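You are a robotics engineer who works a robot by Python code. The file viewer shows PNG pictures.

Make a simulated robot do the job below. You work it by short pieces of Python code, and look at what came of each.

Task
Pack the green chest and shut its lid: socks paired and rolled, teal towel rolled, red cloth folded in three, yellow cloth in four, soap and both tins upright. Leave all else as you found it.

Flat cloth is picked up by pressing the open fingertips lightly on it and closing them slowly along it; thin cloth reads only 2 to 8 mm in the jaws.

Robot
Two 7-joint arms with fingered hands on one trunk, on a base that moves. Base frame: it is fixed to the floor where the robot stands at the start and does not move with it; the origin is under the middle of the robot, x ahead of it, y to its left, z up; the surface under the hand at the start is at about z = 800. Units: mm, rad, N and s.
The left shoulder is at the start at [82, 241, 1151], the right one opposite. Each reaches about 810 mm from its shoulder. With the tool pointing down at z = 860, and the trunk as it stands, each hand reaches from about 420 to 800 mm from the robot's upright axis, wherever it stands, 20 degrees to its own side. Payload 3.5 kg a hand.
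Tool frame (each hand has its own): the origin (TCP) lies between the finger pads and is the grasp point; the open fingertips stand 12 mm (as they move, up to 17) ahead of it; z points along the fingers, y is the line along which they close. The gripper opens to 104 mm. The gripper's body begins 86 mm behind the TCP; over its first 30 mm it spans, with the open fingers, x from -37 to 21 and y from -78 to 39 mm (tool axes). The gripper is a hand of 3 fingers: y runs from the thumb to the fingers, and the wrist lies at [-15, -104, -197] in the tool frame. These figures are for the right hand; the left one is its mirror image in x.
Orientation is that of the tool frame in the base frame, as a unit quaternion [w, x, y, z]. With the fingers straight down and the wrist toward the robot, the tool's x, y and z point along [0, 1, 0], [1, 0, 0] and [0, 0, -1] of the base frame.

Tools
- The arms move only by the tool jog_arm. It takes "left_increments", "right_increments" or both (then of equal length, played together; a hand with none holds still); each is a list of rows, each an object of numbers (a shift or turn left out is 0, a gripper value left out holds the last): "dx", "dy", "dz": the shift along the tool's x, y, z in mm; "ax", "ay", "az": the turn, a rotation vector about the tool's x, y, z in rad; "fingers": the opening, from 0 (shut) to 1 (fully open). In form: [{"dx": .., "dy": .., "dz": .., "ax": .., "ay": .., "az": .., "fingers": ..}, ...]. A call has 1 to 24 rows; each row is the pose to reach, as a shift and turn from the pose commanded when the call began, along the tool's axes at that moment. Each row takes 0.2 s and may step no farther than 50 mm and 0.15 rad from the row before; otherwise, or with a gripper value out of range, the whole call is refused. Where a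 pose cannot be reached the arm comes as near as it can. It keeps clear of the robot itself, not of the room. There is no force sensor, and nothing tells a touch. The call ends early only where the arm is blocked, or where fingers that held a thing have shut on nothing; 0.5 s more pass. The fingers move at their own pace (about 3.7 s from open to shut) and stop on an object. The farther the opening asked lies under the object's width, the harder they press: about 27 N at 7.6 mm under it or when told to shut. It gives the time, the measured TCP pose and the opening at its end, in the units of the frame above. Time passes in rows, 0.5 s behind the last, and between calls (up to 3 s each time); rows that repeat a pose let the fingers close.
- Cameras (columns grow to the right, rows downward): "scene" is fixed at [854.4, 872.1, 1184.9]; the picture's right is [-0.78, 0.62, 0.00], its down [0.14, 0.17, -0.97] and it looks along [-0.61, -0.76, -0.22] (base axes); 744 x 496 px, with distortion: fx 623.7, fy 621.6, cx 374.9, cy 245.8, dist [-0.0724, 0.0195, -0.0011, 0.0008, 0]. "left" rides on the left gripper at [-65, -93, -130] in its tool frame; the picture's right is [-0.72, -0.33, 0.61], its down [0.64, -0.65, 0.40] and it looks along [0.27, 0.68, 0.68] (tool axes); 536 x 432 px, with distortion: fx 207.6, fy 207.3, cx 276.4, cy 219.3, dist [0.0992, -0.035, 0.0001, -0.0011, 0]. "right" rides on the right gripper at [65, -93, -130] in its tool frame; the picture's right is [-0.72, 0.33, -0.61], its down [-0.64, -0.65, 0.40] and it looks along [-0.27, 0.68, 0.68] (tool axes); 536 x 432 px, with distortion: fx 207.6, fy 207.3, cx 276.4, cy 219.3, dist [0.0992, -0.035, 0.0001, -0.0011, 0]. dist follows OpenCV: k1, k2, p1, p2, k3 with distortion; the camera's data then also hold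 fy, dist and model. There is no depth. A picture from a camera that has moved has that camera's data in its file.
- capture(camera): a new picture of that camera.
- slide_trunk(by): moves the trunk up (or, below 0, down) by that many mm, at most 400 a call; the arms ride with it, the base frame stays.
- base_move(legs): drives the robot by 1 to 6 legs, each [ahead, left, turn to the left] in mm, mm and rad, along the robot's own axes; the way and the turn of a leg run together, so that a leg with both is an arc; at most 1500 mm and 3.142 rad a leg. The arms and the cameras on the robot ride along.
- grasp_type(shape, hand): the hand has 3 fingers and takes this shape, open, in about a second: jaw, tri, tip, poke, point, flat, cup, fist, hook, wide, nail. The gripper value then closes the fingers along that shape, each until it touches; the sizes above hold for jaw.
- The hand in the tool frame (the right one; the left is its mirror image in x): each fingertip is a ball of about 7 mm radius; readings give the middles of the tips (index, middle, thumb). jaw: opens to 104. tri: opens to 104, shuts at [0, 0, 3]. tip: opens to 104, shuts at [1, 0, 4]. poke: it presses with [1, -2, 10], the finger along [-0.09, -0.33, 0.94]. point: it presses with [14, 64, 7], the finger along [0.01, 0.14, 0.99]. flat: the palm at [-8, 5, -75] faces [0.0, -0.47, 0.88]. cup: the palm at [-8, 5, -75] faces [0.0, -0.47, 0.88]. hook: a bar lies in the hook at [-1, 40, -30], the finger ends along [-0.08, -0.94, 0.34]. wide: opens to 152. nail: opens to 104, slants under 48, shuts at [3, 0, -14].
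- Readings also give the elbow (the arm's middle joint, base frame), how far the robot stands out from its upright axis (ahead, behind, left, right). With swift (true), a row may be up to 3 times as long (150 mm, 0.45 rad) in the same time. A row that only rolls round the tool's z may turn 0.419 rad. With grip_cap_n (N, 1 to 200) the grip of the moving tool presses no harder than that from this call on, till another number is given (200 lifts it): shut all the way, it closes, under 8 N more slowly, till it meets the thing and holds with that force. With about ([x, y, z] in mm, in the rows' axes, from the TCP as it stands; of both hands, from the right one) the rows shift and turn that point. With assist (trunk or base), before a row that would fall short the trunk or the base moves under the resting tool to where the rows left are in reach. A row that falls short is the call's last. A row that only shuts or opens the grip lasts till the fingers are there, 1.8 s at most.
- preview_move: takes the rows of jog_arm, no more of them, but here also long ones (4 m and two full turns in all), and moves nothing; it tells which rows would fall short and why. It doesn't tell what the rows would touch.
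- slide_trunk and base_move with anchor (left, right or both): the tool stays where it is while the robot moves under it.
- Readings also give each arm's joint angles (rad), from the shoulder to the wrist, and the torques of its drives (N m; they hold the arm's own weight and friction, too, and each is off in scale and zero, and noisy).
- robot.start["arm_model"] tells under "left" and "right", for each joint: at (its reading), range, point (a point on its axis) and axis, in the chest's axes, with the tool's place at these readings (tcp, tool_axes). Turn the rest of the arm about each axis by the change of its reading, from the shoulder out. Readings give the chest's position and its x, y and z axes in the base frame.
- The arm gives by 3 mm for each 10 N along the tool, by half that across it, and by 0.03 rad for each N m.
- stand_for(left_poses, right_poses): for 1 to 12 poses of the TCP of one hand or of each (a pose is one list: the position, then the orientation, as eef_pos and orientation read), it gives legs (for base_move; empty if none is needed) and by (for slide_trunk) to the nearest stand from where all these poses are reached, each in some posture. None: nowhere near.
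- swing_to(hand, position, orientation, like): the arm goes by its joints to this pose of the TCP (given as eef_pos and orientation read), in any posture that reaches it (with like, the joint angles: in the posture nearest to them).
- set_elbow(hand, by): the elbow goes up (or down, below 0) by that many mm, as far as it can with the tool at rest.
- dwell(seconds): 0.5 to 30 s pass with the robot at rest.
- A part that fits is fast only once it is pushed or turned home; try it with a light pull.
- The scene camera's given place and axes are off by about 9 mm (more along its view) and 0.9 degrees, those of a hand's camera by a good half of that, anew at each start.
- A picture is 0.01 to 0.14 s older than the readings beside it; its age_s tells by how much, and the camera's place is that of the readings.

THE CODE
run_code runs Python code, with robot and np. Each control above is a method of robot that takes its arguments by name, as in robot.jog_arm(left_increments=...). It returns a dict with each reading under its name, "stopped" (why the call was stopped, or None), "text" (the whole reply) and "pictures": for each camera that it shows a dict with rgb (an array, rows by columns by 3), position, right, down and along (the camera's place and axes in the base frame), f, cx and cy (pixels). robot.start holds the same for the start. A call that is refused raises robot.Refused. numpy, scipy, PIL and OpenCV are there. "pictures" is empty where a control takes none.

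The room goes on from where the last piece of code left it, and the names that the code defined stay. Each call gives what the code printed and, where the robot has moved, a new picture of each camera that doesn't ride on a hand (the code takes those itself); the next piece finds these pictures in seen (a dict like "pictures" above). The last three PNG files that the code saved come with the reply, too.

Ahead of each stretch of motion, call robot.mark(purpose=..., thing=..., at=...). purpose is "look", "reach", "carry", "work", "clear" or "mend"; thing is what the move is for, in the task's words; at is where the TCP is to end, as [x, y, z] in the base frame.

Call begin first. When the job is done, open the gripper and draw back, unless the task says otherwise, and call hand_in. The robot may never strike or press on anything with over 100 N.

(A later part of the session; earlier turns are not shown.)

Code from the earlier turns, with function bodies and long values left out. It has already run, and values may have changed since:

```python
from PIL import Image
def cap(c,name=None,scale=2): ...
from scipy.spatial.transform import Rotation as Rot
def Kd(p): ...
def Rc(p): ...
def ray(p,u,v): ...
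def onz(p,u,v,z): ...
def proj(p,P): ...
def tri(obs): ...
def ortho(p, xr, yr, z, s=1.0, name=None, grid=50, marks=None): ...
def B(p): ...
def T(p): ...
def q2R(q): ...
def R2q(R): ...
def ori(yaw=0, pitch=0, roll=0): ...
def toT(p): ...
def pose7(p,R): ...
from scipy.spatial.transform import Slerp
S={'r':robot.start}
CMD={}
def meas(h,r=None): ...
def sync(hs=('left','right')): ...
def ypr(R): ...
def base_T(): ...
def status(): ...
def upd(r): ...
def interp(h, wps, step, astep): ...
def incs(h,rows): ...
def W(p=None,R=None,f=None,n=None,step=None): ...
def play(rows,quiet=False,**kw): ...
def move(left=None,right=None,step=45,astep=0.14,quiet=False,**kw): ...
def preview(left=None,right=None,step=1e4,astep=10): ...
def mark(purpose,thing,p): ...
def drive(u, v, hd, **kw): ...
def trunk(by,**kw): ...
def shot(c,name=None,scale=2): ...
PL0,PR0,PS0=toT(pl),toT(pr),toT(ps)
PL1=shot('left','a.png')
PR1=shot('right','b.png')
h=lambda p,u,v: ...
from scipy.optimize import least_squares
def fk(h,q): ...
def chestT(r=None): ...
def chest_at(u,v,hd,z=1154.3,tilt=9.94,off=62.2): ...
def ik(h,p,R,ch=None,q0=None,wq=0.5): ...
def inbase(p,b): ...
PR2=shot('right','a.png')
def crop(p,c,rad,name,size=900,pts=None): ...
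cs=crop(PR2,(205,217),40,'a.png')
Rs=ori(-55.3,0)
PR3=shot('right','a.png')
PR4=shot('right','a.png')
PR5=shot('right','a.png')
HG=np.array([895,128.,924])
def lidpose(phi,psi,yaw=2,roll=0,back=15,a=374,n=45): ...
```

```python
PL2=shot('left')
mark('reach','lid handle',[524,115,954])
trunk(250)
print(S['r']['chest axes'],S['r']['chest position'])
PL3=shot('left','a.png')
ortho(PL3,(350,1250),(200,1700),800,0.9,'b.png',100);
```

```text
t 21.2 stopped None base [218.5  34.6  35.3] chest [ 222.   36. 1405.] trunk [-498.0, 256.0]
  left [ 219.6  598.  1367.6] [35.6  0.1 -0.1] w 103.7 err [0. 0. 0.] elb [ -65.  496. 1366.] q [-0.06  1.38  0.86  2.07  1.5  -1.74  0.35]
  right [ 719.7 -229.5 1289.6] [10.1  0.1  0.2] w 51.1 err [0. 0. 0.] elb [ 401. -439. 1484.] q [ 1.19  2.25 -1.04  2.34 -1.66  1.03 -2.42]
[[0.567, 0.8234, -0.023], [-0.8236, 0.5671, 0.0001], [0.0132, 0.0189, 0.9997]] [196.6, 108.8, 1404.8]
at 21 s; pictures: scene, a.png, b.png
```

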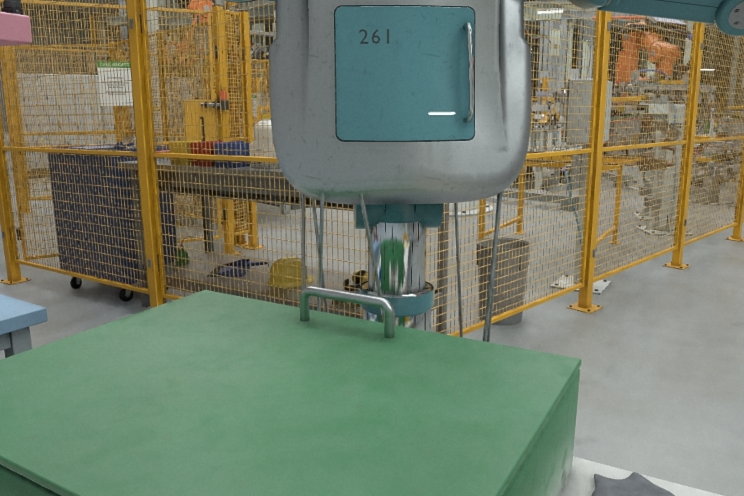

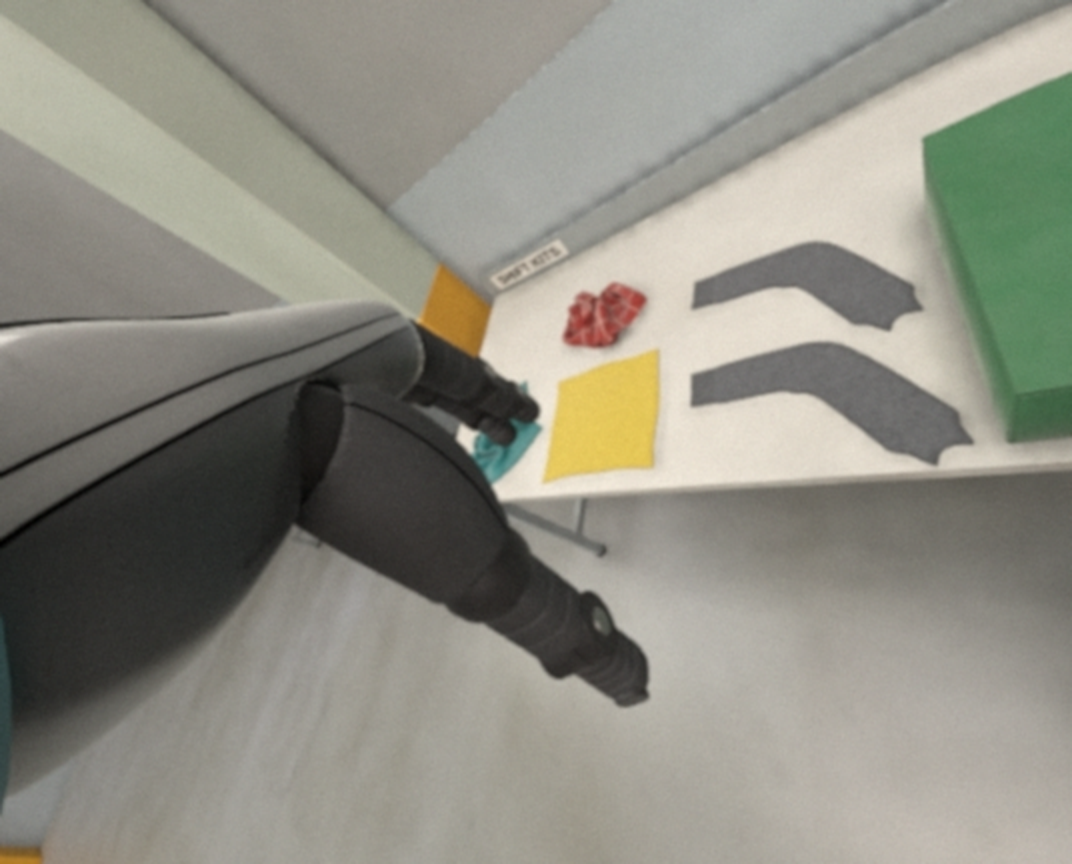

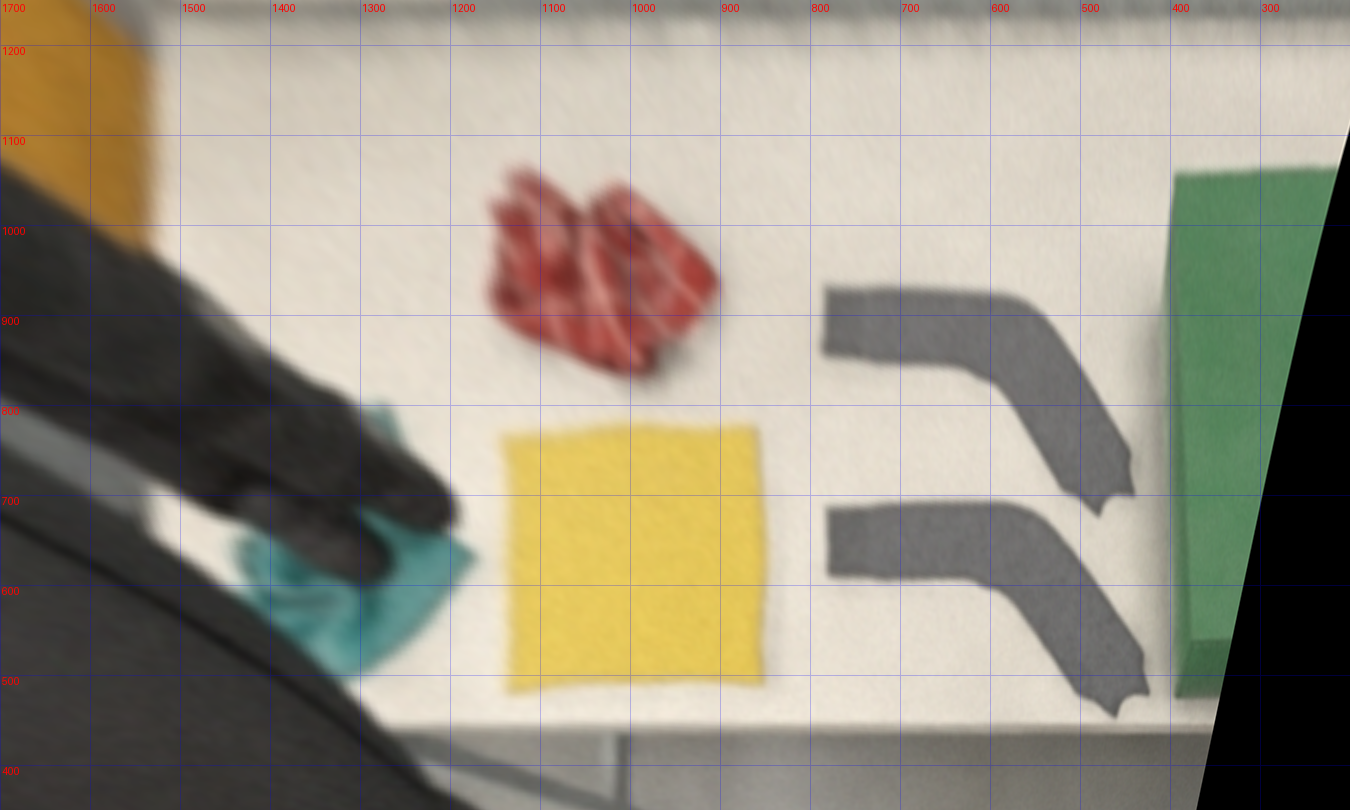

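```python
def psi_of(phi): return 10+ (78-10)*min(1,phi/75)
for st in [(235,-90,-45),(240,-100,-55),(240,-60,-55),(245,-120,-50)]:
  for roll in (0,):
    ch=chest_at(*st,z=1405,tilt=1.3,off=4);q=np.array([0.3,1.4,0.5,2.0,1.5,-1.2,0.3]);print(st,roll)
    for phi in(0,20,40,60,80,90,100,108):
        p,R=lidpose(phi,psi_of(phi),roll=roll)
        q,e,pts=ik('left',p,R,ch,q);print('  ',phi,round(e,1),q.round(2),pts[3].round(),pts[5].round(),round(np.linalg.norm(pts[5]-pts[1])))
```

```text
(235, -90, -45) 0
   0 0.0 [-0.94  1.   -0.74  2.33 -0.92 -1.57  2.25] [ 498.  331. 1284.] [ 386.  125. 1130.] 283
   20 61.2 [-1.13  1.39 -0.81  2.49 -1.11 -1.77  2.58] [ 586.  313. 1356.] [ 400.  179. 1195.] 240
   40 86.2 [ 0.46  2.55 -1.58  2.49 -0.71 -0.21  2.98] [ 489.  270. 1616.] [ 600.  219. 1364.] 240
   60 12.6 [ 0.68  2.55 -1.05  2.49  1.13 -0.65  1.45] [ 463.  291. 1600.] [ 645.  140. 1450.] 240
   80 0.0 [ 0.54  2.24 -0.78  1.96  1.53 -0.83  0.99] [ 551.  287. 1562.] [ 776.  139. 1486.] 371
   90 0.0 [ 0.24  1.98 -0.41  1.47  1.74 -1.09  0.64] [ 622.  260. 1518.] [ 875.  142. 1498.] 469
   100 0.0 [-0.74  2.1   0.16  0.68  2.29 -1.23  0.15] [ 695.  156. 1497.] [ 975.  146. 1493.] 566
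   108 39.3 [-1.13  2.22  0.    0.28  2.81 -1.28 -0.04] [ 718.  108. 1452.] [ 995.  142. 1473.] 582
(240, -100, -55) 0
   0 0.0 [-1.01  0.97 -0.86  2.25 -0.98 -1.69  2.5 ] [ 556.  279. 1291.] [ 386.  125. 1130.] 301
   20 41.0 [-1.13  1.35 -1.06  2.49 -1.14 -1.94  2.76] [ 642.  248. 1355.] [ 409.  169. 1222.] 240
   40 86.6 [ 0.68  2.55 -2.3   2.49 -1.2  -0.69  2.98] [ 512.  257. 1581.] [ 544.  216. 1306.] 240
   60 81.1 [ 0.25  2.55 -1.6   2.49 -0.52 -0.65  2.98] [ 578.  174. 1632.] [ 646.  151. 1361.] 240
   80 37.4 [ 0.28  2.55 -1.26  1.85 -0.33  0.33  2.98] [ 579.  170. 1633.] [ 809.  173. 1474.] 396
   90 0.0 [-0.07  2.52 -1.13  1.57 -0.12  0.54  2.98] [ 632.  104. 1632.] [ 875.  142. 1498.] 452
   100 0.0 [-0.4   2.23 -0.9   0.91 -0.09  1.01  2.98] [ 706.   94. 1549.] [ 975.  146. 1493.] 547
   108 25.2 [-1.07  2.04 -0.69  0.2   0.27  1.38  2.94] [ 745.   82. 1441.] [1016.  141. 1474.] 583
(240, -60, -55) 0
   0 0.0 [-0.91  0.89 -0.86  2.3  -0.95 -1.72  2.35] [ 543.  312. 1267.] [ 386.  125. 1130.] 290
   20 56.3 [-1.13  1.15 -0.9   2.49 -1.21 -1.89  2.51] [ 598.  313. 1330.] [ 394.  171. 1200.] 240
   40 103.1 [ 0.58  2.55 -1.9   2.49 -0.82 -0.32  2.98] [ 532.  276. 1598.] [ 612.  222. 1336.] 240
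   60 29.2 [ 1.44  2.55 -1.29  2.49  1.29 -1.21  1.04] [ 476.  357. 1448.] [ 666.  151. 1459.] 240
   80 0.0 [ 1.34  2.22 -1.18  2.08  1.31 -1.28  0.95] [ 574.  330. 1455.] [ 776.  139. 1486.] 345
   90 0.0 [ 1.29  1.95 -1.1   1.62  1.41 -1.42  0.7 ] [ 643.  289. 1443.] [ 875.  142. 1498.] 443
   100 0.0 [ 1.39  1.57 -1.    0.98  1.26 -1.63  0.36] [ 714.  209. 1415.] [ 975.  146. 1493.] 539
   108 20.5 [ 1.73  1.17 -0.93  0.2   0.81 -1.56 -0.03] [ 748.  103. 1441.] [1023.  144. 1474.] 583
(245, -120, -50) 0
   0 0.0 [-1.03  1.02 -0.82  2.26 -0.99 -1.63  2.48] [ 541.  284. 1301.] [ 386.  125. 1130.] 301
   20 40.8 [-1.13  1.45 -1.05  2.49 -1.13 -1.9   2.78] [ 639.  246. 1366.] [ 411.  170. 1223.] 240
   40 80.5 [ 0.59  2.55 -2.03  2.49 -1.02 -0.48  2.98] [ 502.  244. 1595.] [ 569.  206. 1326.] 240
   60 12.5 [ 1.89  2.55 -1.41  2.49  1.2  -1.47  0.78] [ 448.  312. 1340.] [ 643.  144. 1450.] 240
   80 0.0 [ 1.83  2.13 -1.39  2.    1.2  -1.51  0.71] [ 568.  292. 1378.] [ 776.  139. 1486.] 363
   90 0.0 [ 1.8   1.85 -1.39  1.53  1.26 -1.57  0.53] [ 637.  250. 1398.] [ 875.  142. 1498.] 458
   100 0.0 [ 1.8   1.49 -1.4   0.84  1.27 -1.6   0.21] [ 706.  169. 1420.] [ 975.  146. 1493.] 553
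   108 29.5 [ 1.81  1.17 -1.41  0.2   1.23 -1.49 -0.08] [ 739.   80. 1440.] [1010.  139. 1473.] 583
at 21 s; pictures: none, as the robot has not moved
```

```python
qL=np.array(S['r']['left_joint angles'])
for st in [(60,-40,-20),(80,0,-30),(100,40,-35),(120,80,-40),(160,120,-45)]:
    ch=chest_at(*st,z=1405,tilt=1.3,off=4);q=qL.copy();print(st)
    p,R=lidpose(0,10)
    c,C=ch;a,b,_=fk('left',q);p0=C@a+c;R0=C@b;sl=Slerp([0,1],Rot.from_matrix([R0,R]))
    for t in np.linspace(0,1,6): q,e,pts=ik('left',p0+(p-p0)*t,sl(t).as_matrix(),ch,q)
    for phi in(0,20,40,60,75,85):
        p,R=lidpose(phi,psi_of(phi))
        q,e,pts=ik('left',p,R,ch,q);print('  ',phi,round(e,1),q.round(2),pts[3].round(),pts[5].round(),round(np.linalg.norm(pts[5]-pts[1])))
    for st2 in[(240,-20,-55)]:
        p,R=lidpose(75,78)
        for t in np.linspace(0,1,5):
            ch=chest_at(*(np.array(st)*(1-t)+np.array(st2)*t),z=1405,tilt=1.3,off=4);q,e,pts=ik('left',p,R,ch,q)
        print('  >',round(e,1),q.round(2),pts[3].round())
        for phi in(90,100,105):
            p,R=lidpose(phi,psi_of(phi));q,e,pts=ik('left',p,R,ch,q);print('  ',phi,round(e,1),q.round(2),pts[3].round())
```

```text
(60, -40, -20)
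   0 0.0 [-0.2   0.47 -0.26  2.03 -0.25 -1.11  0.93] [ 178.  312. 1133.] [ 386.  125. 1130.] 356
   20 0.0 [ 0.05  0.56 -0.17  2.24  0.05 -1.52  0.77] [ 252.  312. 1147.] [ 430.  127. 1260.] 306
   40 0.0 [ 0.51  0.57 -0.14  2.04  0.26 -1.76  0.61] [ 355.  278. 1191.] [ 513.  130. 1369.] 354
   60 0.0 [ 0.97  0.51 -0.21  1.48  0.29 -1.67  0.41] [ 431.  232. 1271.] [ 629.  134. 1444.] 467
   75 0.0 [ 1.41  0.38 -0.29  0.65  0.24 -1.32  0.22] [ 467.  179. 1380.] [ 727.  137. 1473.] 568
   85 58.5 [ 1.61  0.32 -0.32  0.2   0.24 -1.05  0.15] [ 466.  161. 1438.] [ 743.  145. 1469.] 583
  > 198.3 [ 1.99  1.05  0.32  0.05 -0.6  -1.83 -0.16] [ 738.  151. 1486.]
   90 97.0 [ 1.93  1.02  0.38  0.05 -0.65 -1.71 -0.1 ] [ 741.  141. 1480.]
   100 31.9 [ 1.86  1.02  0.42  0.05 -0.64 -1.61 -0.08] [ 744.  137. 1469.]
   105 0.2 [ 1.81  1.02  0.44  0.05 -0.62 -1.56 -0.07] [ 746.  136. 1462.]
(80, 0, -30)
   0 0.0 [-0.41  0.24 -0.07  2.15 -0.41 -1.1   0.86] [ 171.  304. 1126.] [ 386.  125. 1130.] 328
   20 0.0 [-0.15  0.34  0.03  2.41 -0.14 -1.6   0.66] [ 254.  294. 1120.] [ 430.  127. 1260.] 263
   40 0.0 [ 0.33  0.45  0.1   2.25  0.09 -1.92  0.51] [ 383.  256. 1156.] [ 513.  130. 1369.] 302
   60 0.0 [ 0.78  0.51  0.05  1.76  0.15 -1.87  0.37] [ 469.  224. 1233.] [ 629.  134. 1444.] 414
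   75 0.0 [ 1.12  0.5  -0.03  1.18  0.12 -1.62  0.26] [ 509.  197. 1309.] [ 727.  137. 1473.] 514
   85 20.7 [ 1.64  0.44 -0.16  0.2   0.06 -1.22  0.15] [ 520.  169. 1447.] [ 796.  143. 1485.] 583
  > 198.3 [ 1.99  1.04  0.4   0.05 -0.68 -1.83 -0.17] [ 738.  152. 1485.]
   90 97.0 [ 1.94  1.02  0.44  0.05 -0.71 -1.71 -0.11] [ 741.  142. 1479.]
   100 31.9 [ 1.86  1.02  0.48  0.05 -0.7  -1.61 -0.08] [ 744.  138. 1468.]
   105 0.2 [ 1.81  1.02  0.5   0.05 -0.68 -1.56 -0.07] [ 746.  137. 1461.]
(100, 40, -35)
   0 0.0 [-0.44 -0.38  0.22  2.19 -0.48 -0.85  0.35] [ 115.  194. 1139.] [ 386.  125. 1130.] 318
   20 0.0 [-0.14 -0.32  0.24  2.48 -0.43 -1.43  0.12] [ 193.  162. 1115.] [ 430.  127. 1260.] 245
   40 0.0 [ 0.41 -0.11  0.35  2.36 -0.43 -1.89 -0.04] [ 358.  125. 1136.] [ 513.  130. 1369.] 275
   60 0.0 [ 0.82  0.09  0.41  1.9  -0.39 -1.91 -0.07] [ 470.  121. 1214.] [ 629.  134. 1444.] 384
   75 0.0 [ 1.08  0.22  0.41  1.39 -0.36 -1.71 -0.03] [ 521.  133. 1285.] [ 727.  137. 1473.] 483
   85 0.0 [ 1.58  0.41  0.35  0.38 -0.42 -1.39  0.1 ] [ 555.  171. 1427.] [ 825.  141. 1494.] 581
  > 0.0 [ 1.18  0.2   1.11  2.31 -0.84 -1.99 -1.01] [ 676.  -76. 1299.]
   90 0.0 [ 1.3   0.42  1.07  1.65 -0.94 -1.89 -0.75] [ 718.  -29. 1342.]
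   100 0.0 [ 1.44  0.65  1.04  1.02 -0.97 -1.79 -0.49] [ 745.   29. 1384.]
   105 0.0 [ 1.67  0.9   0.96  0.36 -1.02 -1.63 -0.21] [ 752.  104. 1433.]
(120, 80, -40)
   0 0.0 [-0.51 -0.38  0.1   2.2  -0.68 -0.88  0.58] [ 132.  242. 1148.] [ 386.  125. 1130.] 315
   20 5.8 [-0.2  -0.38  0.14  2.49 -0.61 -1.4   0.22] [ 196.  188. 1124.] [ 433.  121. 1257.] 240
   40 0.0 [ 0.37 -0.17  0.31  2.44 -0.56 -1.9  -0.02] [ 362.  133. 1133.] [ 513.  130. 1369.] 253
   60 0.0 [ 0.79  0.04  0.42  2.02 -0.49 -1.96 -0.08] [ 483.  122. 1205.] [ 629.  134. 1444.] 357
   75 0.0 [ 1.03  0.18  0.46  1.56 -0.44 -1.79 -0.04] [ 537.  132. 1268.] [ 727.  137. 1473.] 454
   85 0.0 [ 1.35  0.34  0.44  0.87 -0.45 -1.63  0.04] [ 579.  157. 1363.] [ 825.  141. 1494.] 551
  > 0.0 [ 1.18  0.2   1.11  2.31 -0.84 -1.99 -1.01] [ 676.  -76. 1299.]
   90 0.0 [ 1.3   0.42  1.07  1.65 -0.94 -1.89 -0.75] [ 718.  -29. 1342.]
   100 0.0 [ 1.44  0.65  1.04  1.02 -0.97 -1.79 -0.49] [ 745.   29. 1384.]
   105 0.0 [ 1.67  0.9   0.96  0.36 -1.02 -1.63 -0.21] [ 752.  104. 1433.]
(160, 120, -45)
   0 0.0 [-0.61 -0.38 -0.07  2.2  -0.93 -0.93  0.86] [ 166.  294. 1163.] [ 386.  125. 1130.] 314
   20 14.8 [-0.33 -0.38 -0.1   2.49 -0.88 -1.41  0.46] [ 216.  241. 1133.] [ 433.  109. 1252.] 240
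   40 12.9 [ 0.32 -0.19  0.16  2.49 -0.75 -1.99  0.07] [ 391.  155. 1129.] [ 526.  116. 1371.] 240
   60 0.0 [ 0.77 -0.1   0.44  2.19 -0.69 -1.99 -0.17] [ 494.  103. 1201.] [ 629.  134. 1444.] 317
   75 0.0 [ 0.99  0.07  0.53  1.78 -0.61 -1.86 -0.13] [ 556.  113. 1254.] [ 727.  137. 1473.] 410
   85 0.0 [ 1.23  0.23  0.57  1.25 -0.6  -1.79 -0.05] [ 604.  135. 1323.] [ 825.  141. 1494.] 504
  > 0.0 [ 1.18  0.2   1.11  2.31 -0.84 -1.99 -1.01] [ 676.  -76. 1299.]
   90 0.0 [ 1.3   0.42  1.07  1.65 -0.94 -1.89 -0.75] [ 718.  -29. 1342.]
   100 0.0 [ 1.44  0.65  1.04  1.02 -0.97 -1.79 -0.49] [ 745.   29. 1384.]
   105 0.0 [ 1.67  0.9   0.96  0.36 -1.02 -1.63 -0.21] [ 752.  104. 1433.]
at 21 s; pictures: none, as the robot has not moved
```

```python
mark('reach','lid handle',[524,115,954])
drive(75,30,-35)
PL4=shot('left')
move(left=[W([520,160,1100],ori(-5,8),f=0.5),W([506,128,1035],ori(2,10))])
PL5=shot('left','a.png');PS2=shot('scene','b.png')
Image.fromarray(PL4['rgb']).resize((1072,864)).save('c.png')
```

```text
t 24.8 stopped None base [ 72.6  24.3 -34.6] chest [  79.   20. 1405.] trunk [-499.0, 255.0]
  left [ 606.8  214.2 1368.1] [-34.3  -0.    0. ] w 103.7 err [0. 0. 0.] elb [ 414.  446. 1367.] q [-0.06  1.38  0.86  2.06  1.5  -1.74  0.35]
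  right [-6.0000e-01 -5.3870e+02  1.2895e+03] [-60.   -0.   -0.1] w 51.1 err [0. 0. 0.] elb [-306. -312. 1484.] q [ 1.19  2.24 -1.03  2.34 -1.66  1.03 -2.42]
t 26.0 stopped None base [ 72.5  24.4 -34.6] chest [  78.   20. 1405.] trunk [-499.0, 255.0]
  left [ 566.3  189.  1241.3] [-20.8   3.8   0.4] w 52.3 err [ 60.3  61.  206.3] elb [ 361.  436. 1255.] q [-0.26  0.99  0.76  2.51  1.01 -1.73  0.63]
  right [  -1.3 -538.5 1289.7] [-60.   -0.   -0.1] w 51.1 err [-0.7  0.2  0.2] elb [-307. -312. 1484.] q [ 1.19  2.24 -1.03  2.34 -1.66  1.03 -2.42]
at 26 s; pictures: scene, a.png, b.png, c.png
```

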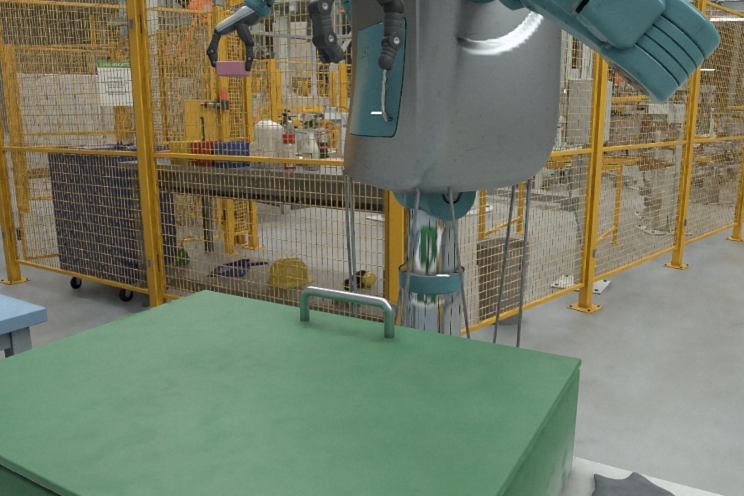

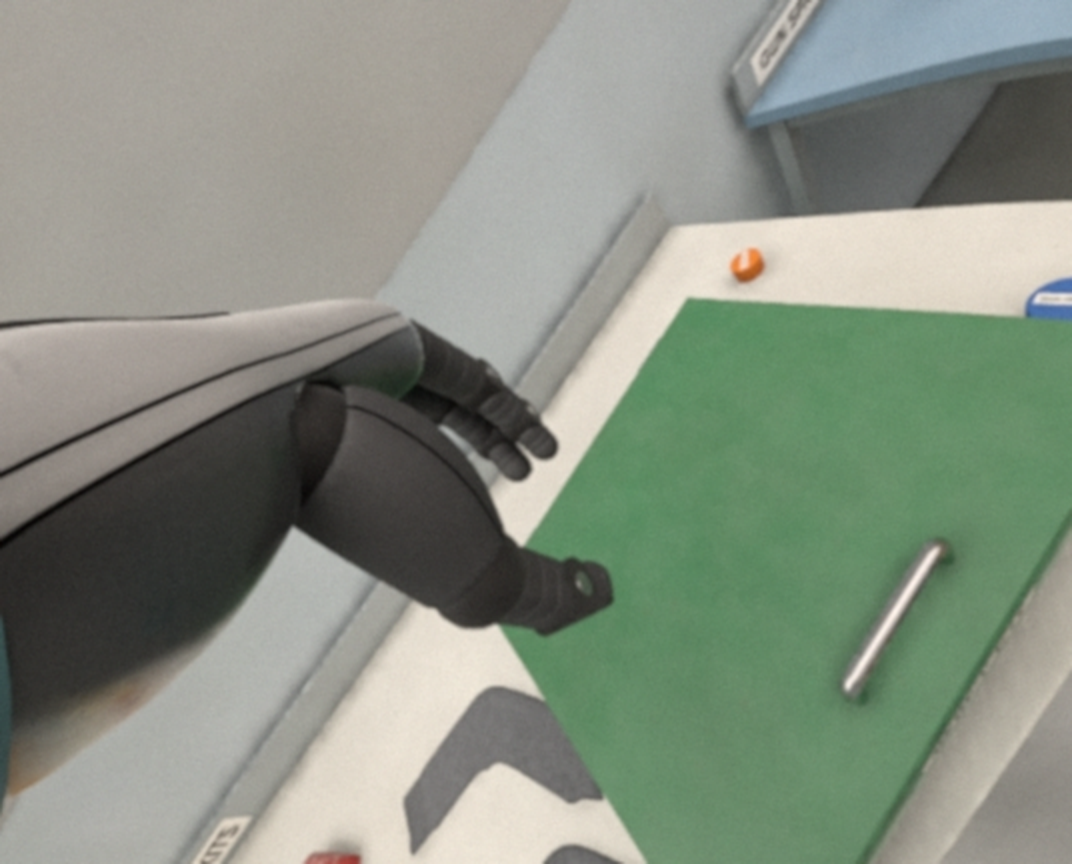

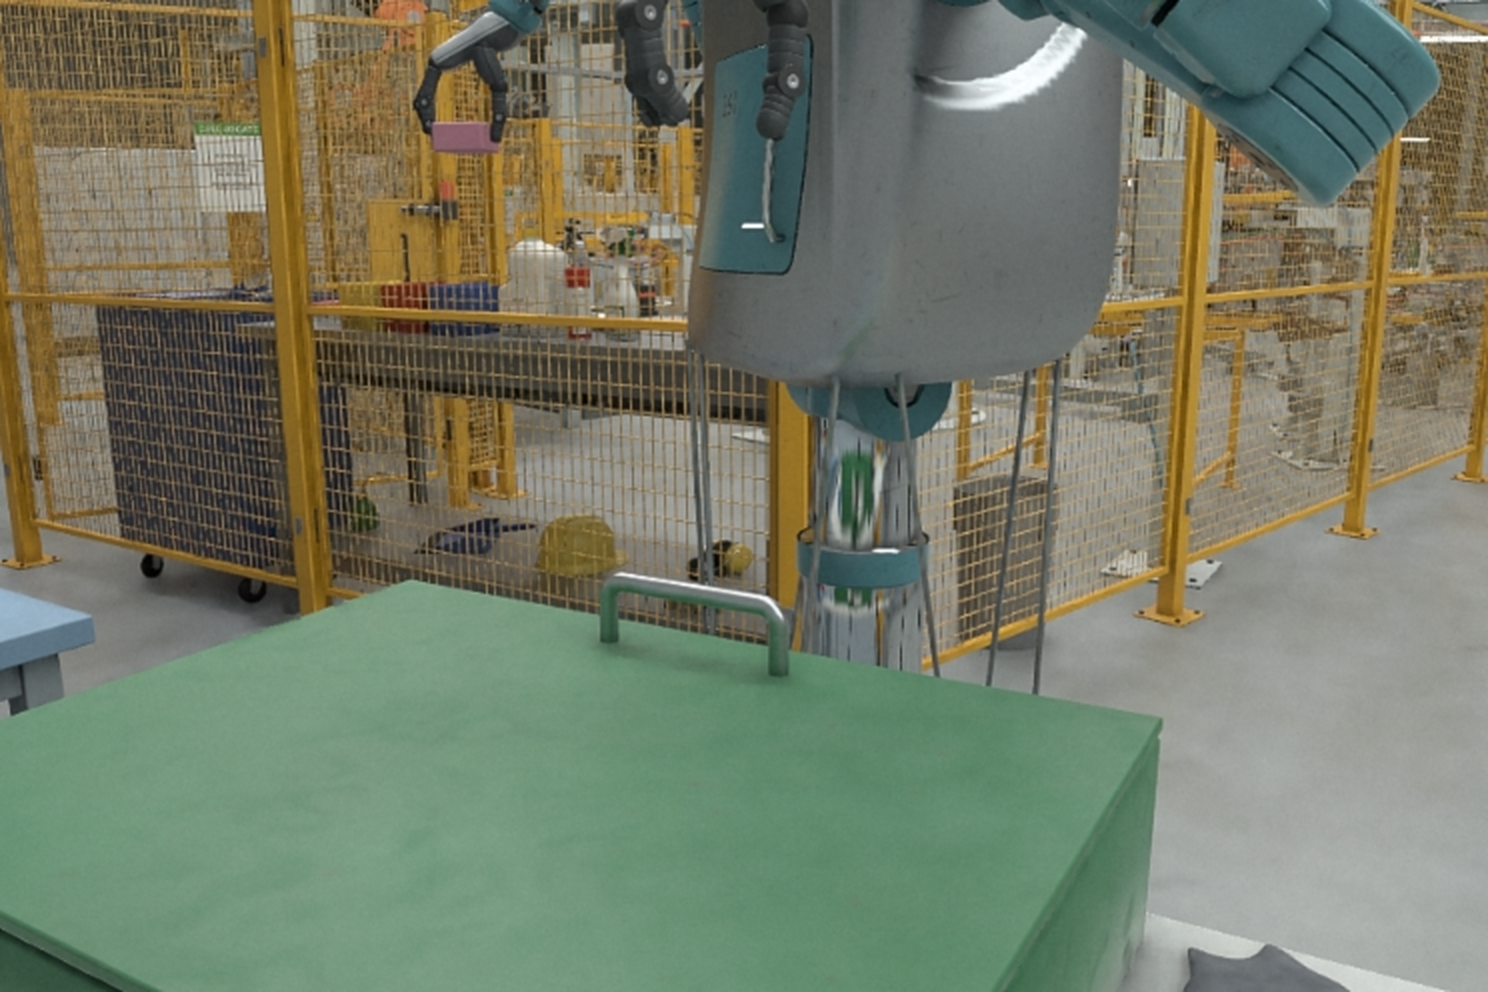

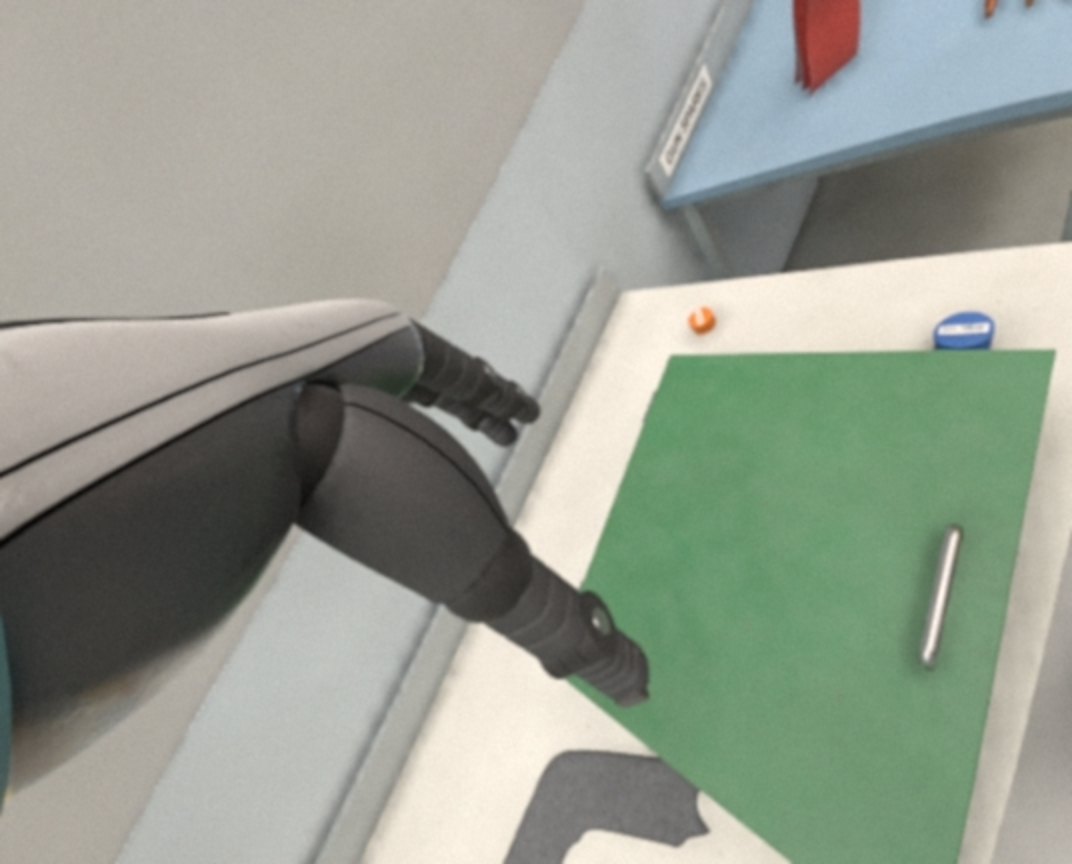

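```python
print(S['r']['text'][:400])
sync()
def play(rows,quiet=False,check=True,**kw):
    N=max(len(v) for v in rows.values())
    for h in rows: rows[h]=rows[h]+[rows[h][-1]]*(N-len(rows[h]))
    nch=int(np.ceil(N/24));sz=int(np.ceil(N/nch))
    if check:
        k=int(np.ceil(N/24));idx=sorted(set(list(range(k-1,N,k))+[N-1]))[-24:]
        t=robot.preview_move(**{h+'_increments':incs(h,[rows[h][i] for i in idx]) for h in rows})['text']
        if 'fall short' in t:
            print('PREVIEW (N=%d,k=%d):'%(N,k),t);raise RuntimeError('would fall short')
    for i in range(0,N,sz):
        a={h+'_increments':incs(h,rows[h][i:i+sz]) for h in rows}
        r=upd(robot.jog_arm(**a,**kw))
        for l in r['text'].split('\n'):
            if not l.split(':')[0] in r: print('note:',l)
        for h in rows: CMD[h]=rows[h][i:i+sz][-1][:2]
        far=[h for h in rows if np.linalg.norm(meas(h)[0]-CMD[h][0])>20]
        if r['stopped'] or far:
            print('STOPPED',r['stopped'],far);status();sync(list(rows));raise RuntimeError('stopped')
    if not quiet: status()
    return True
# bundle adjustment of camera mount errors
OBS={
'BR':[('l',PL0,642,131),('r',PR0,484,264),('r',PR1,607,468),('r',PR2,427,501),('r',PR5,479,320),('l',PL4,670,355),('l',PL5,688,298),('r',PR3,742,736)],
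'BL':[('l',PL1,555,314),('r',PR1,193,120),('l',PL3,923,139)],
'FL':[('l',PL0,655,691),('l',PL1,795,588),('s',PS0,1162,717),('l',PL3,1013,392)],
'FR':[('r',PR0,428,577),('s',PS0,408,580),('l',PL4,1055,350)],
'FLb':[('l',PL0,723,692),('l',PL1,830,613),('l',PL3,1008,442)],
'BRb':[('r',PR3,543,723),('r',PR4,665,739)],
'toe':[('l',PL0,697,779),('l',PL1,780,680),('l',PL3,937,464)],
'toe2':[('l',PL0,699,717),('l',PL1,796,627),('l',PL3,973,442),('s',PS0,1270,944)],
'yel':[('l',PL0,352,788),('l',PL1,429,598),('l',PL3,659,350)],
'yel2':[('l',PL1,459,822),('l',PL3,654,467)],
'footL':[('l',PL0,762,414),('s',PS0,778,673),('l',PL1,1066,310),('l',PL5,859,693)],
'footR':[('l',PL0,856,278),('r',PR0,108,455),('s',PS0,609,640),('l',PL5,945,553)],
'topL':[('l',PL0,751,396),('s',PS0,774,607),('l',PL5,851,688),('l',PL4,929,661)],
'topR':[('l',PL0,852,249),('r',PR0,107,433),('s',PS0,614,579),('l',PL5,937,549),('l',PL4,955,532),('r',PR1,199,757)],
'tabBR':[('l',PL0,638,100),('r',PR0,575,284),('r',PR3,589,301),('r',PR4,650,245),('l',PL4,620,292),('l',PL5,672,225)],
'spot':[('r',PR2,397,357),('r',PR3,248,472),('r',PR4,283,386)],
'soapA':[('r',PR2,390,386),('r',PR3,345,552),('r',PR4,421,507)],
'soapB':[('r',PR2,442,398),('r',PR3,415,470),('r',PR4,497,403)],
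'cuff':[('l',PL0,370,696),('l',PL3,692,310),('l',PL5,413,854)],
}
def corr(p,c):
    q=dict(p);M=Rc(p).T;q['position']=p['position']+M@c[:3];M2=M@Rot.from_rotvec(c[3:]).as_matrix()
    q['right'],q['down'],q['along']=M2.T;return q
names=list(OBS);X0=np.array([tri([(p,u/2-.25,v/2-.25) for _,p,u,v in OBS[n]])[0] for n in names])
def res(x):
    c={'l':x[:6],'r':x[6:12],'s':x[12:18]};X=x[18:].reshape(-1,3);o=[]
    for n,P in zip(names,X):
        for k,p,u,v in OBS[n]: o+=list((proj(corr(p,c[k]),P)-[u/2-.25,v/2-.25])/(0.7 if k!='s' else 1.2))
    for k in 'lr': o+=list(c[k][:3]/3)+list(c[k][3:]/0.006)
    o+=list(c['s'][:3]/6)+list(c['s'][3:]/0.01)
    return np.array(o)
s=least_squares(res,np.r_[np.zeros(18),X0.ravel()],loss='soft_l1',x_scale=np.r_[([1]*3+[.003]*3)*3,np.ones(X0.size)])
CC={'left':s.x[:6],'right':s.x[6:12],'scene':s.x[12:18]}
for k in CC:print(k,CC[k].round(4))
for n,P in zip(names,s.x[18:].reshape(-1,3)):print(n,P.round(1))
print(np.abs(s.fun).round(1))
```

```text
clock: 26.0
left_eef_pos: [468.8, 369.7, 1241.3]
left_orientation: [0.021, 0.713, 0.701, 0.026]
left_grip_width: 52.3
left_shape: jaw
left_fingertips: [[-5.8, 33.5, 3.7], [10.6, 33.4, 3.8], [-0.3, -31.9, 2.4]]
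left_joint angles: [-0.258, 0.986, 0.764, 2.512, 1.009, -1.728, 0.628]
left_joint torques: [3.0, 9.01, 4.3, 1.3, -0.23, 0.55, -0.03]
left_elbow: [192.0, 533.0, 1255.0]
left hand out of reach
left [ 2.6511e+00  7.0120e+00  4.0289e+00  1.0000e-03 -1.9000e-03 -2.1000e-03]
right [ 3.8577e+00 -1.9390e+00 -4.1150e+00 -4.8000e-03 -2.2000e-03  5.7000e-03]
scene [ 5.3821e+00 -8.9100e-01  2.4470e+00  8.4000e-03 -3.0000e-04  6.4000e-03]
BR [ 904.8 -117.8  930.9]
BL [880.6 416.7 930.3]
FL [466.8 399.9 930.4]
FR [ 487.9 -135.8  930.2]
FLb [468.  398.9 803.7]
BRb [ 904.2 -115.3  804.1]
toe [446.  462.9 810.2]
toe2 [470.5 428.2 807.1]
yel [758.3 853.3 807.2]
yel2 [480.5 844.9 809.2]
footL [514.4 192.6 931.6]
footR [518.   74.6 935.1]
topL [512.7 192.5 969.3]
topR [516.8  77.4 968.5]
tabBR [1219.  -375.   803.9]
spot [1093.9  -16.6  800.3]
soapA [1035.1  -37.2  823.6]
soapB [1065.5  -82.9  827.5]
cuff [840.6 785.8 806.3]
[ 0.   0.4  0.4  0.7  0.1  0.1  0.4  0.4  0.1  0.2  0.3  0.1  0.8  0.
  0.1  0.2  0.1  0.3  0.1  0.2  0.3  0.1  0.7  0.2  1.7  0.1  1.6  0.
  3.5  0.4  0.3  0.2  0.3  0.1  0.3  0.2  1.4  0.5  0.6  0.4  0.1  0.5
  0.   0.   0.   0.   0.5  0.2  0.1  0.2  0.1  0.5  0.4  0.4  0.2  0.9
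  0.6  0.7 29.3  0.2  0.5  1.2  0.1  4.5  0.1  0.2  0.2  0.1  0.1  0.3
  2.5  0.7  0.2  0.4  0.2  0.2  0.6  0.1  1.1  0.7  1.3  0.3  0.3  2.5
  0.8  2.2  1.2  3.   2.   0.6  1.3  1.5  0.1  0.9  0.9  0.8  7.1  0.9
  0.5  1.4  1.8  1.7  1.2  0.7  0.9  0.2  1.1  0.2  0.6  0.   0.1  0.3
  0.2  0.7  1.1  0.5  0.8  0.4  0.   0.6  0.4  1.   0.3  0.8  1.1  1.7
  0.7  1.5  0.5  5.2  0.1  0.8  0.5  0.9  0.2  0.8  0.2  0.5  0.6  0.3
  0.7  0.4  0.9  2.3  1.3  0.2  0.3  0.3  1.3  0.6  1.4  0.8  0.4  1.
  0.9  0.1  0.4  0.8  0.   0.6]
at 26 s; pictures: none, as the robot has not moved
```

```python
def tips(h,r=None):
    r=r or S['r'];p,R=meas(h,r);return np.array(r[h+'_fingertips'])@R.T+p
tl0=tips('left',robot.start);tr0=tips('right',robot.start);tl5=tips('left')
for nm,p,t,c in(('a',PL0,tl0,'left'),('b',PR0,tr0,'right'),('c',PL5,tl5,'left')):
    print(proj(p,t).round(1),proj(corr(p,CC[c]),t).round(1))
    crop(corr(p,CC[c]),(280,270) if nm!='c' else (275,260),95 if nm!='c' else 60,nm+'.png',950,t)
```

```text
[[265.6 212.2]
 [254.8 222.5]
 [312.8 337.5]] [[263.1 205.1]
 [252.1 215.8]
 [309.6 329.4]]
[[286.3 212.2]
 [298.2 223. ]
 [238.4 338.8]] [[282.7 213.1]
 [294.6 223.7]
 [234.7 337.1]]
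[[274.1 229.1]
 [261.8 240. ]
 [296.8 296.5]] [[271.5 221.8]
 [259.  233.1]
 [293.7 288.6]]
at 26 s; pictures: a.png, b.png, c.png
```

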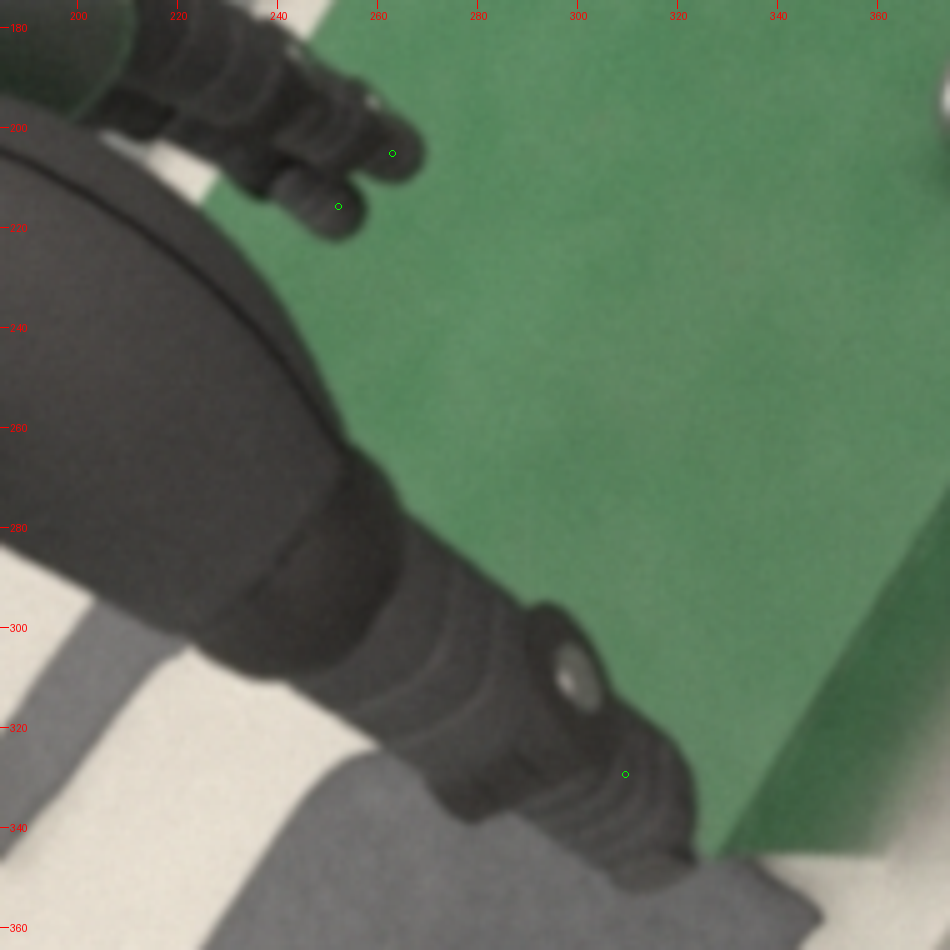

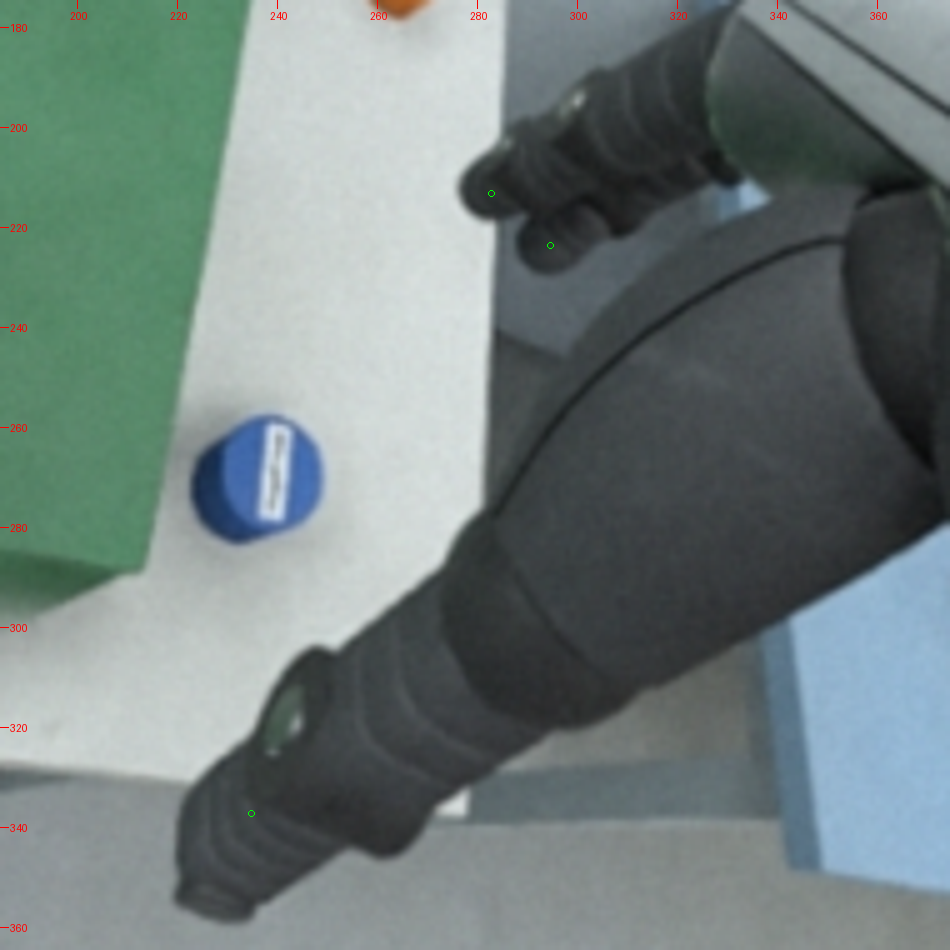

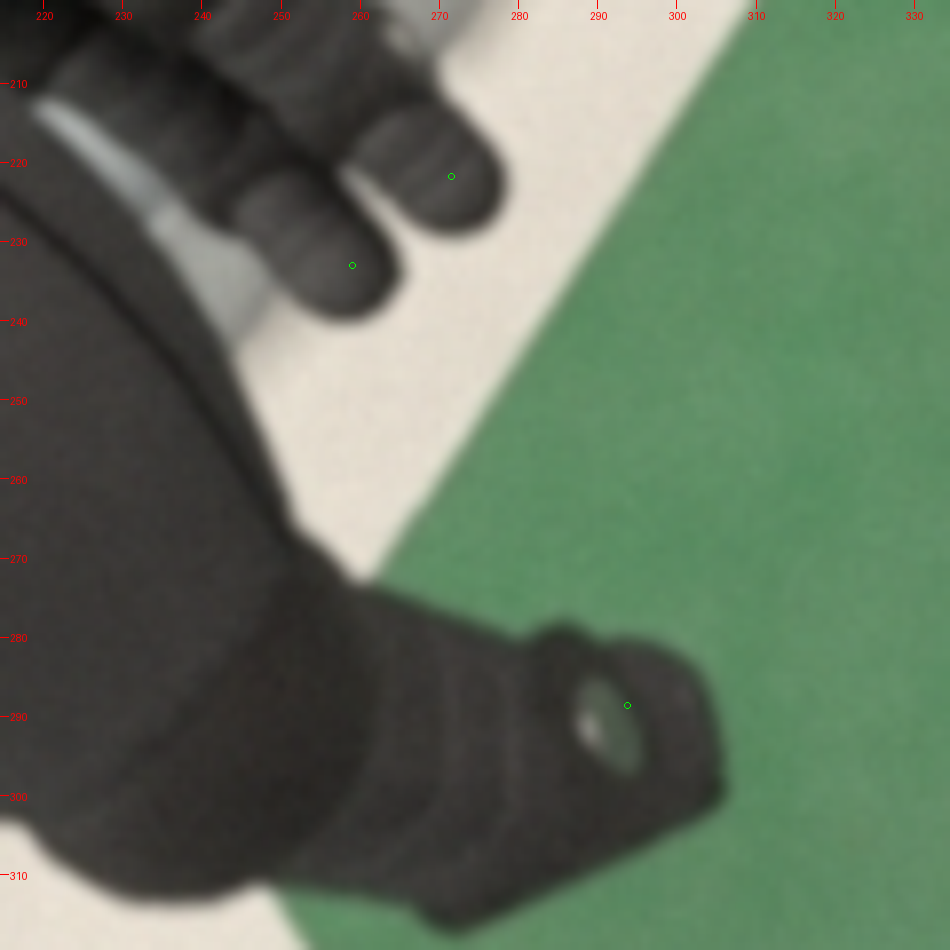

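```python
OBS['toe2']=OBS['toe2'][:3];OBS['spot']=OBS['spot'][1:]
TIPS=[('l',PL0,tl0[0],(262.8,204.6)),('l',PL0,tl0[1],(251.3,216.0)),('l',PL5,tl5[0],(271.5,222.3)),('l',PL5,tl5[1],(258.2,233.0)),('r',PR0,tr0[0],(283.0,211.9)),('r',PR0,tr0[1],(294.5,222.7))]
res0=res
def res2(x):
    c={'l':x[:6],'r':x[6:12]}
    return np.r_[res0(x),np.concatenate([(proj(corr(p,c[k]),P)-uv)/0.6 for k,p,P,uv in TIPS])]
s=least_squares(res2,s.x,loss='soft_l1',x_scale=np.r_[([1]*3+[.003]*3)*3,np.ones(X0.size)])
np.set_printoptions(suppress=True)
CC={'left':s.x[:6],'right':s.x[6:12],'scene':s.x[12:18]}
for k in CC:print(k,CC[k].round(4))
for n,P in zip(names,s.x[18:].reshape(-1,3)):print(n,P.round(1))
def shot(c,name=None,scale=2):
    r=robot.capture(camera=c);p=corr(toT(r['pictures'][c]),CC[c])
    if name:
        im=Image.fromarray(p['rgb']);im.resize((int(im.width*scale),int(im.height*scale)),Image.LANCZOS).save(name)
    return p
crop(PR2,(150,205),40,'a.png');crop(PR3,(350,390),45,'b.png');crop(PS0,(347,312),60,'c.png')
```

```text
left [ 2.9028  6.8784  3.6525  0.0004 -0.0005 -0.0017]
right [ 3.9664 -1.2751 -4.3085 -0.0063 -0.0034  0.0055]
scene [ 3.633  -2.3554 -0.7668  0.0075  0.0027  0.0014]
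BR [ 903.6 -118.1  930.3]
BL [878.7 415.4 930.6]
FL [465.9 399.8 931.3]
FR [ 486.6 -136.2  929.1]
FLb [466.5 398.  806.5]
BRb [ 903.4 -114.7  804. ]
toe [444.7 461.8 812.5]
toe2 [468.6 426.4 811.8]
yel [755.9 850.6 808.5]
yel2 [479.4 842.7 810.4]
footL [513.3 192.4 932.1]
footR [516.8  74.6 935.2]
topL [511.5 192.5 969.6]
topR [515.7  77.1 968.4]
tabBR [1218.7 -376.   802.2]
spot [1090.8  -14.8  805. ]
soapA [1034.2  -36.9  823. ]
soapB [1064.9  -83.1  826.4]
cuff [838.5 783.7 807.2]
at 26 s; pictures: a.png, b.png, c.png
```

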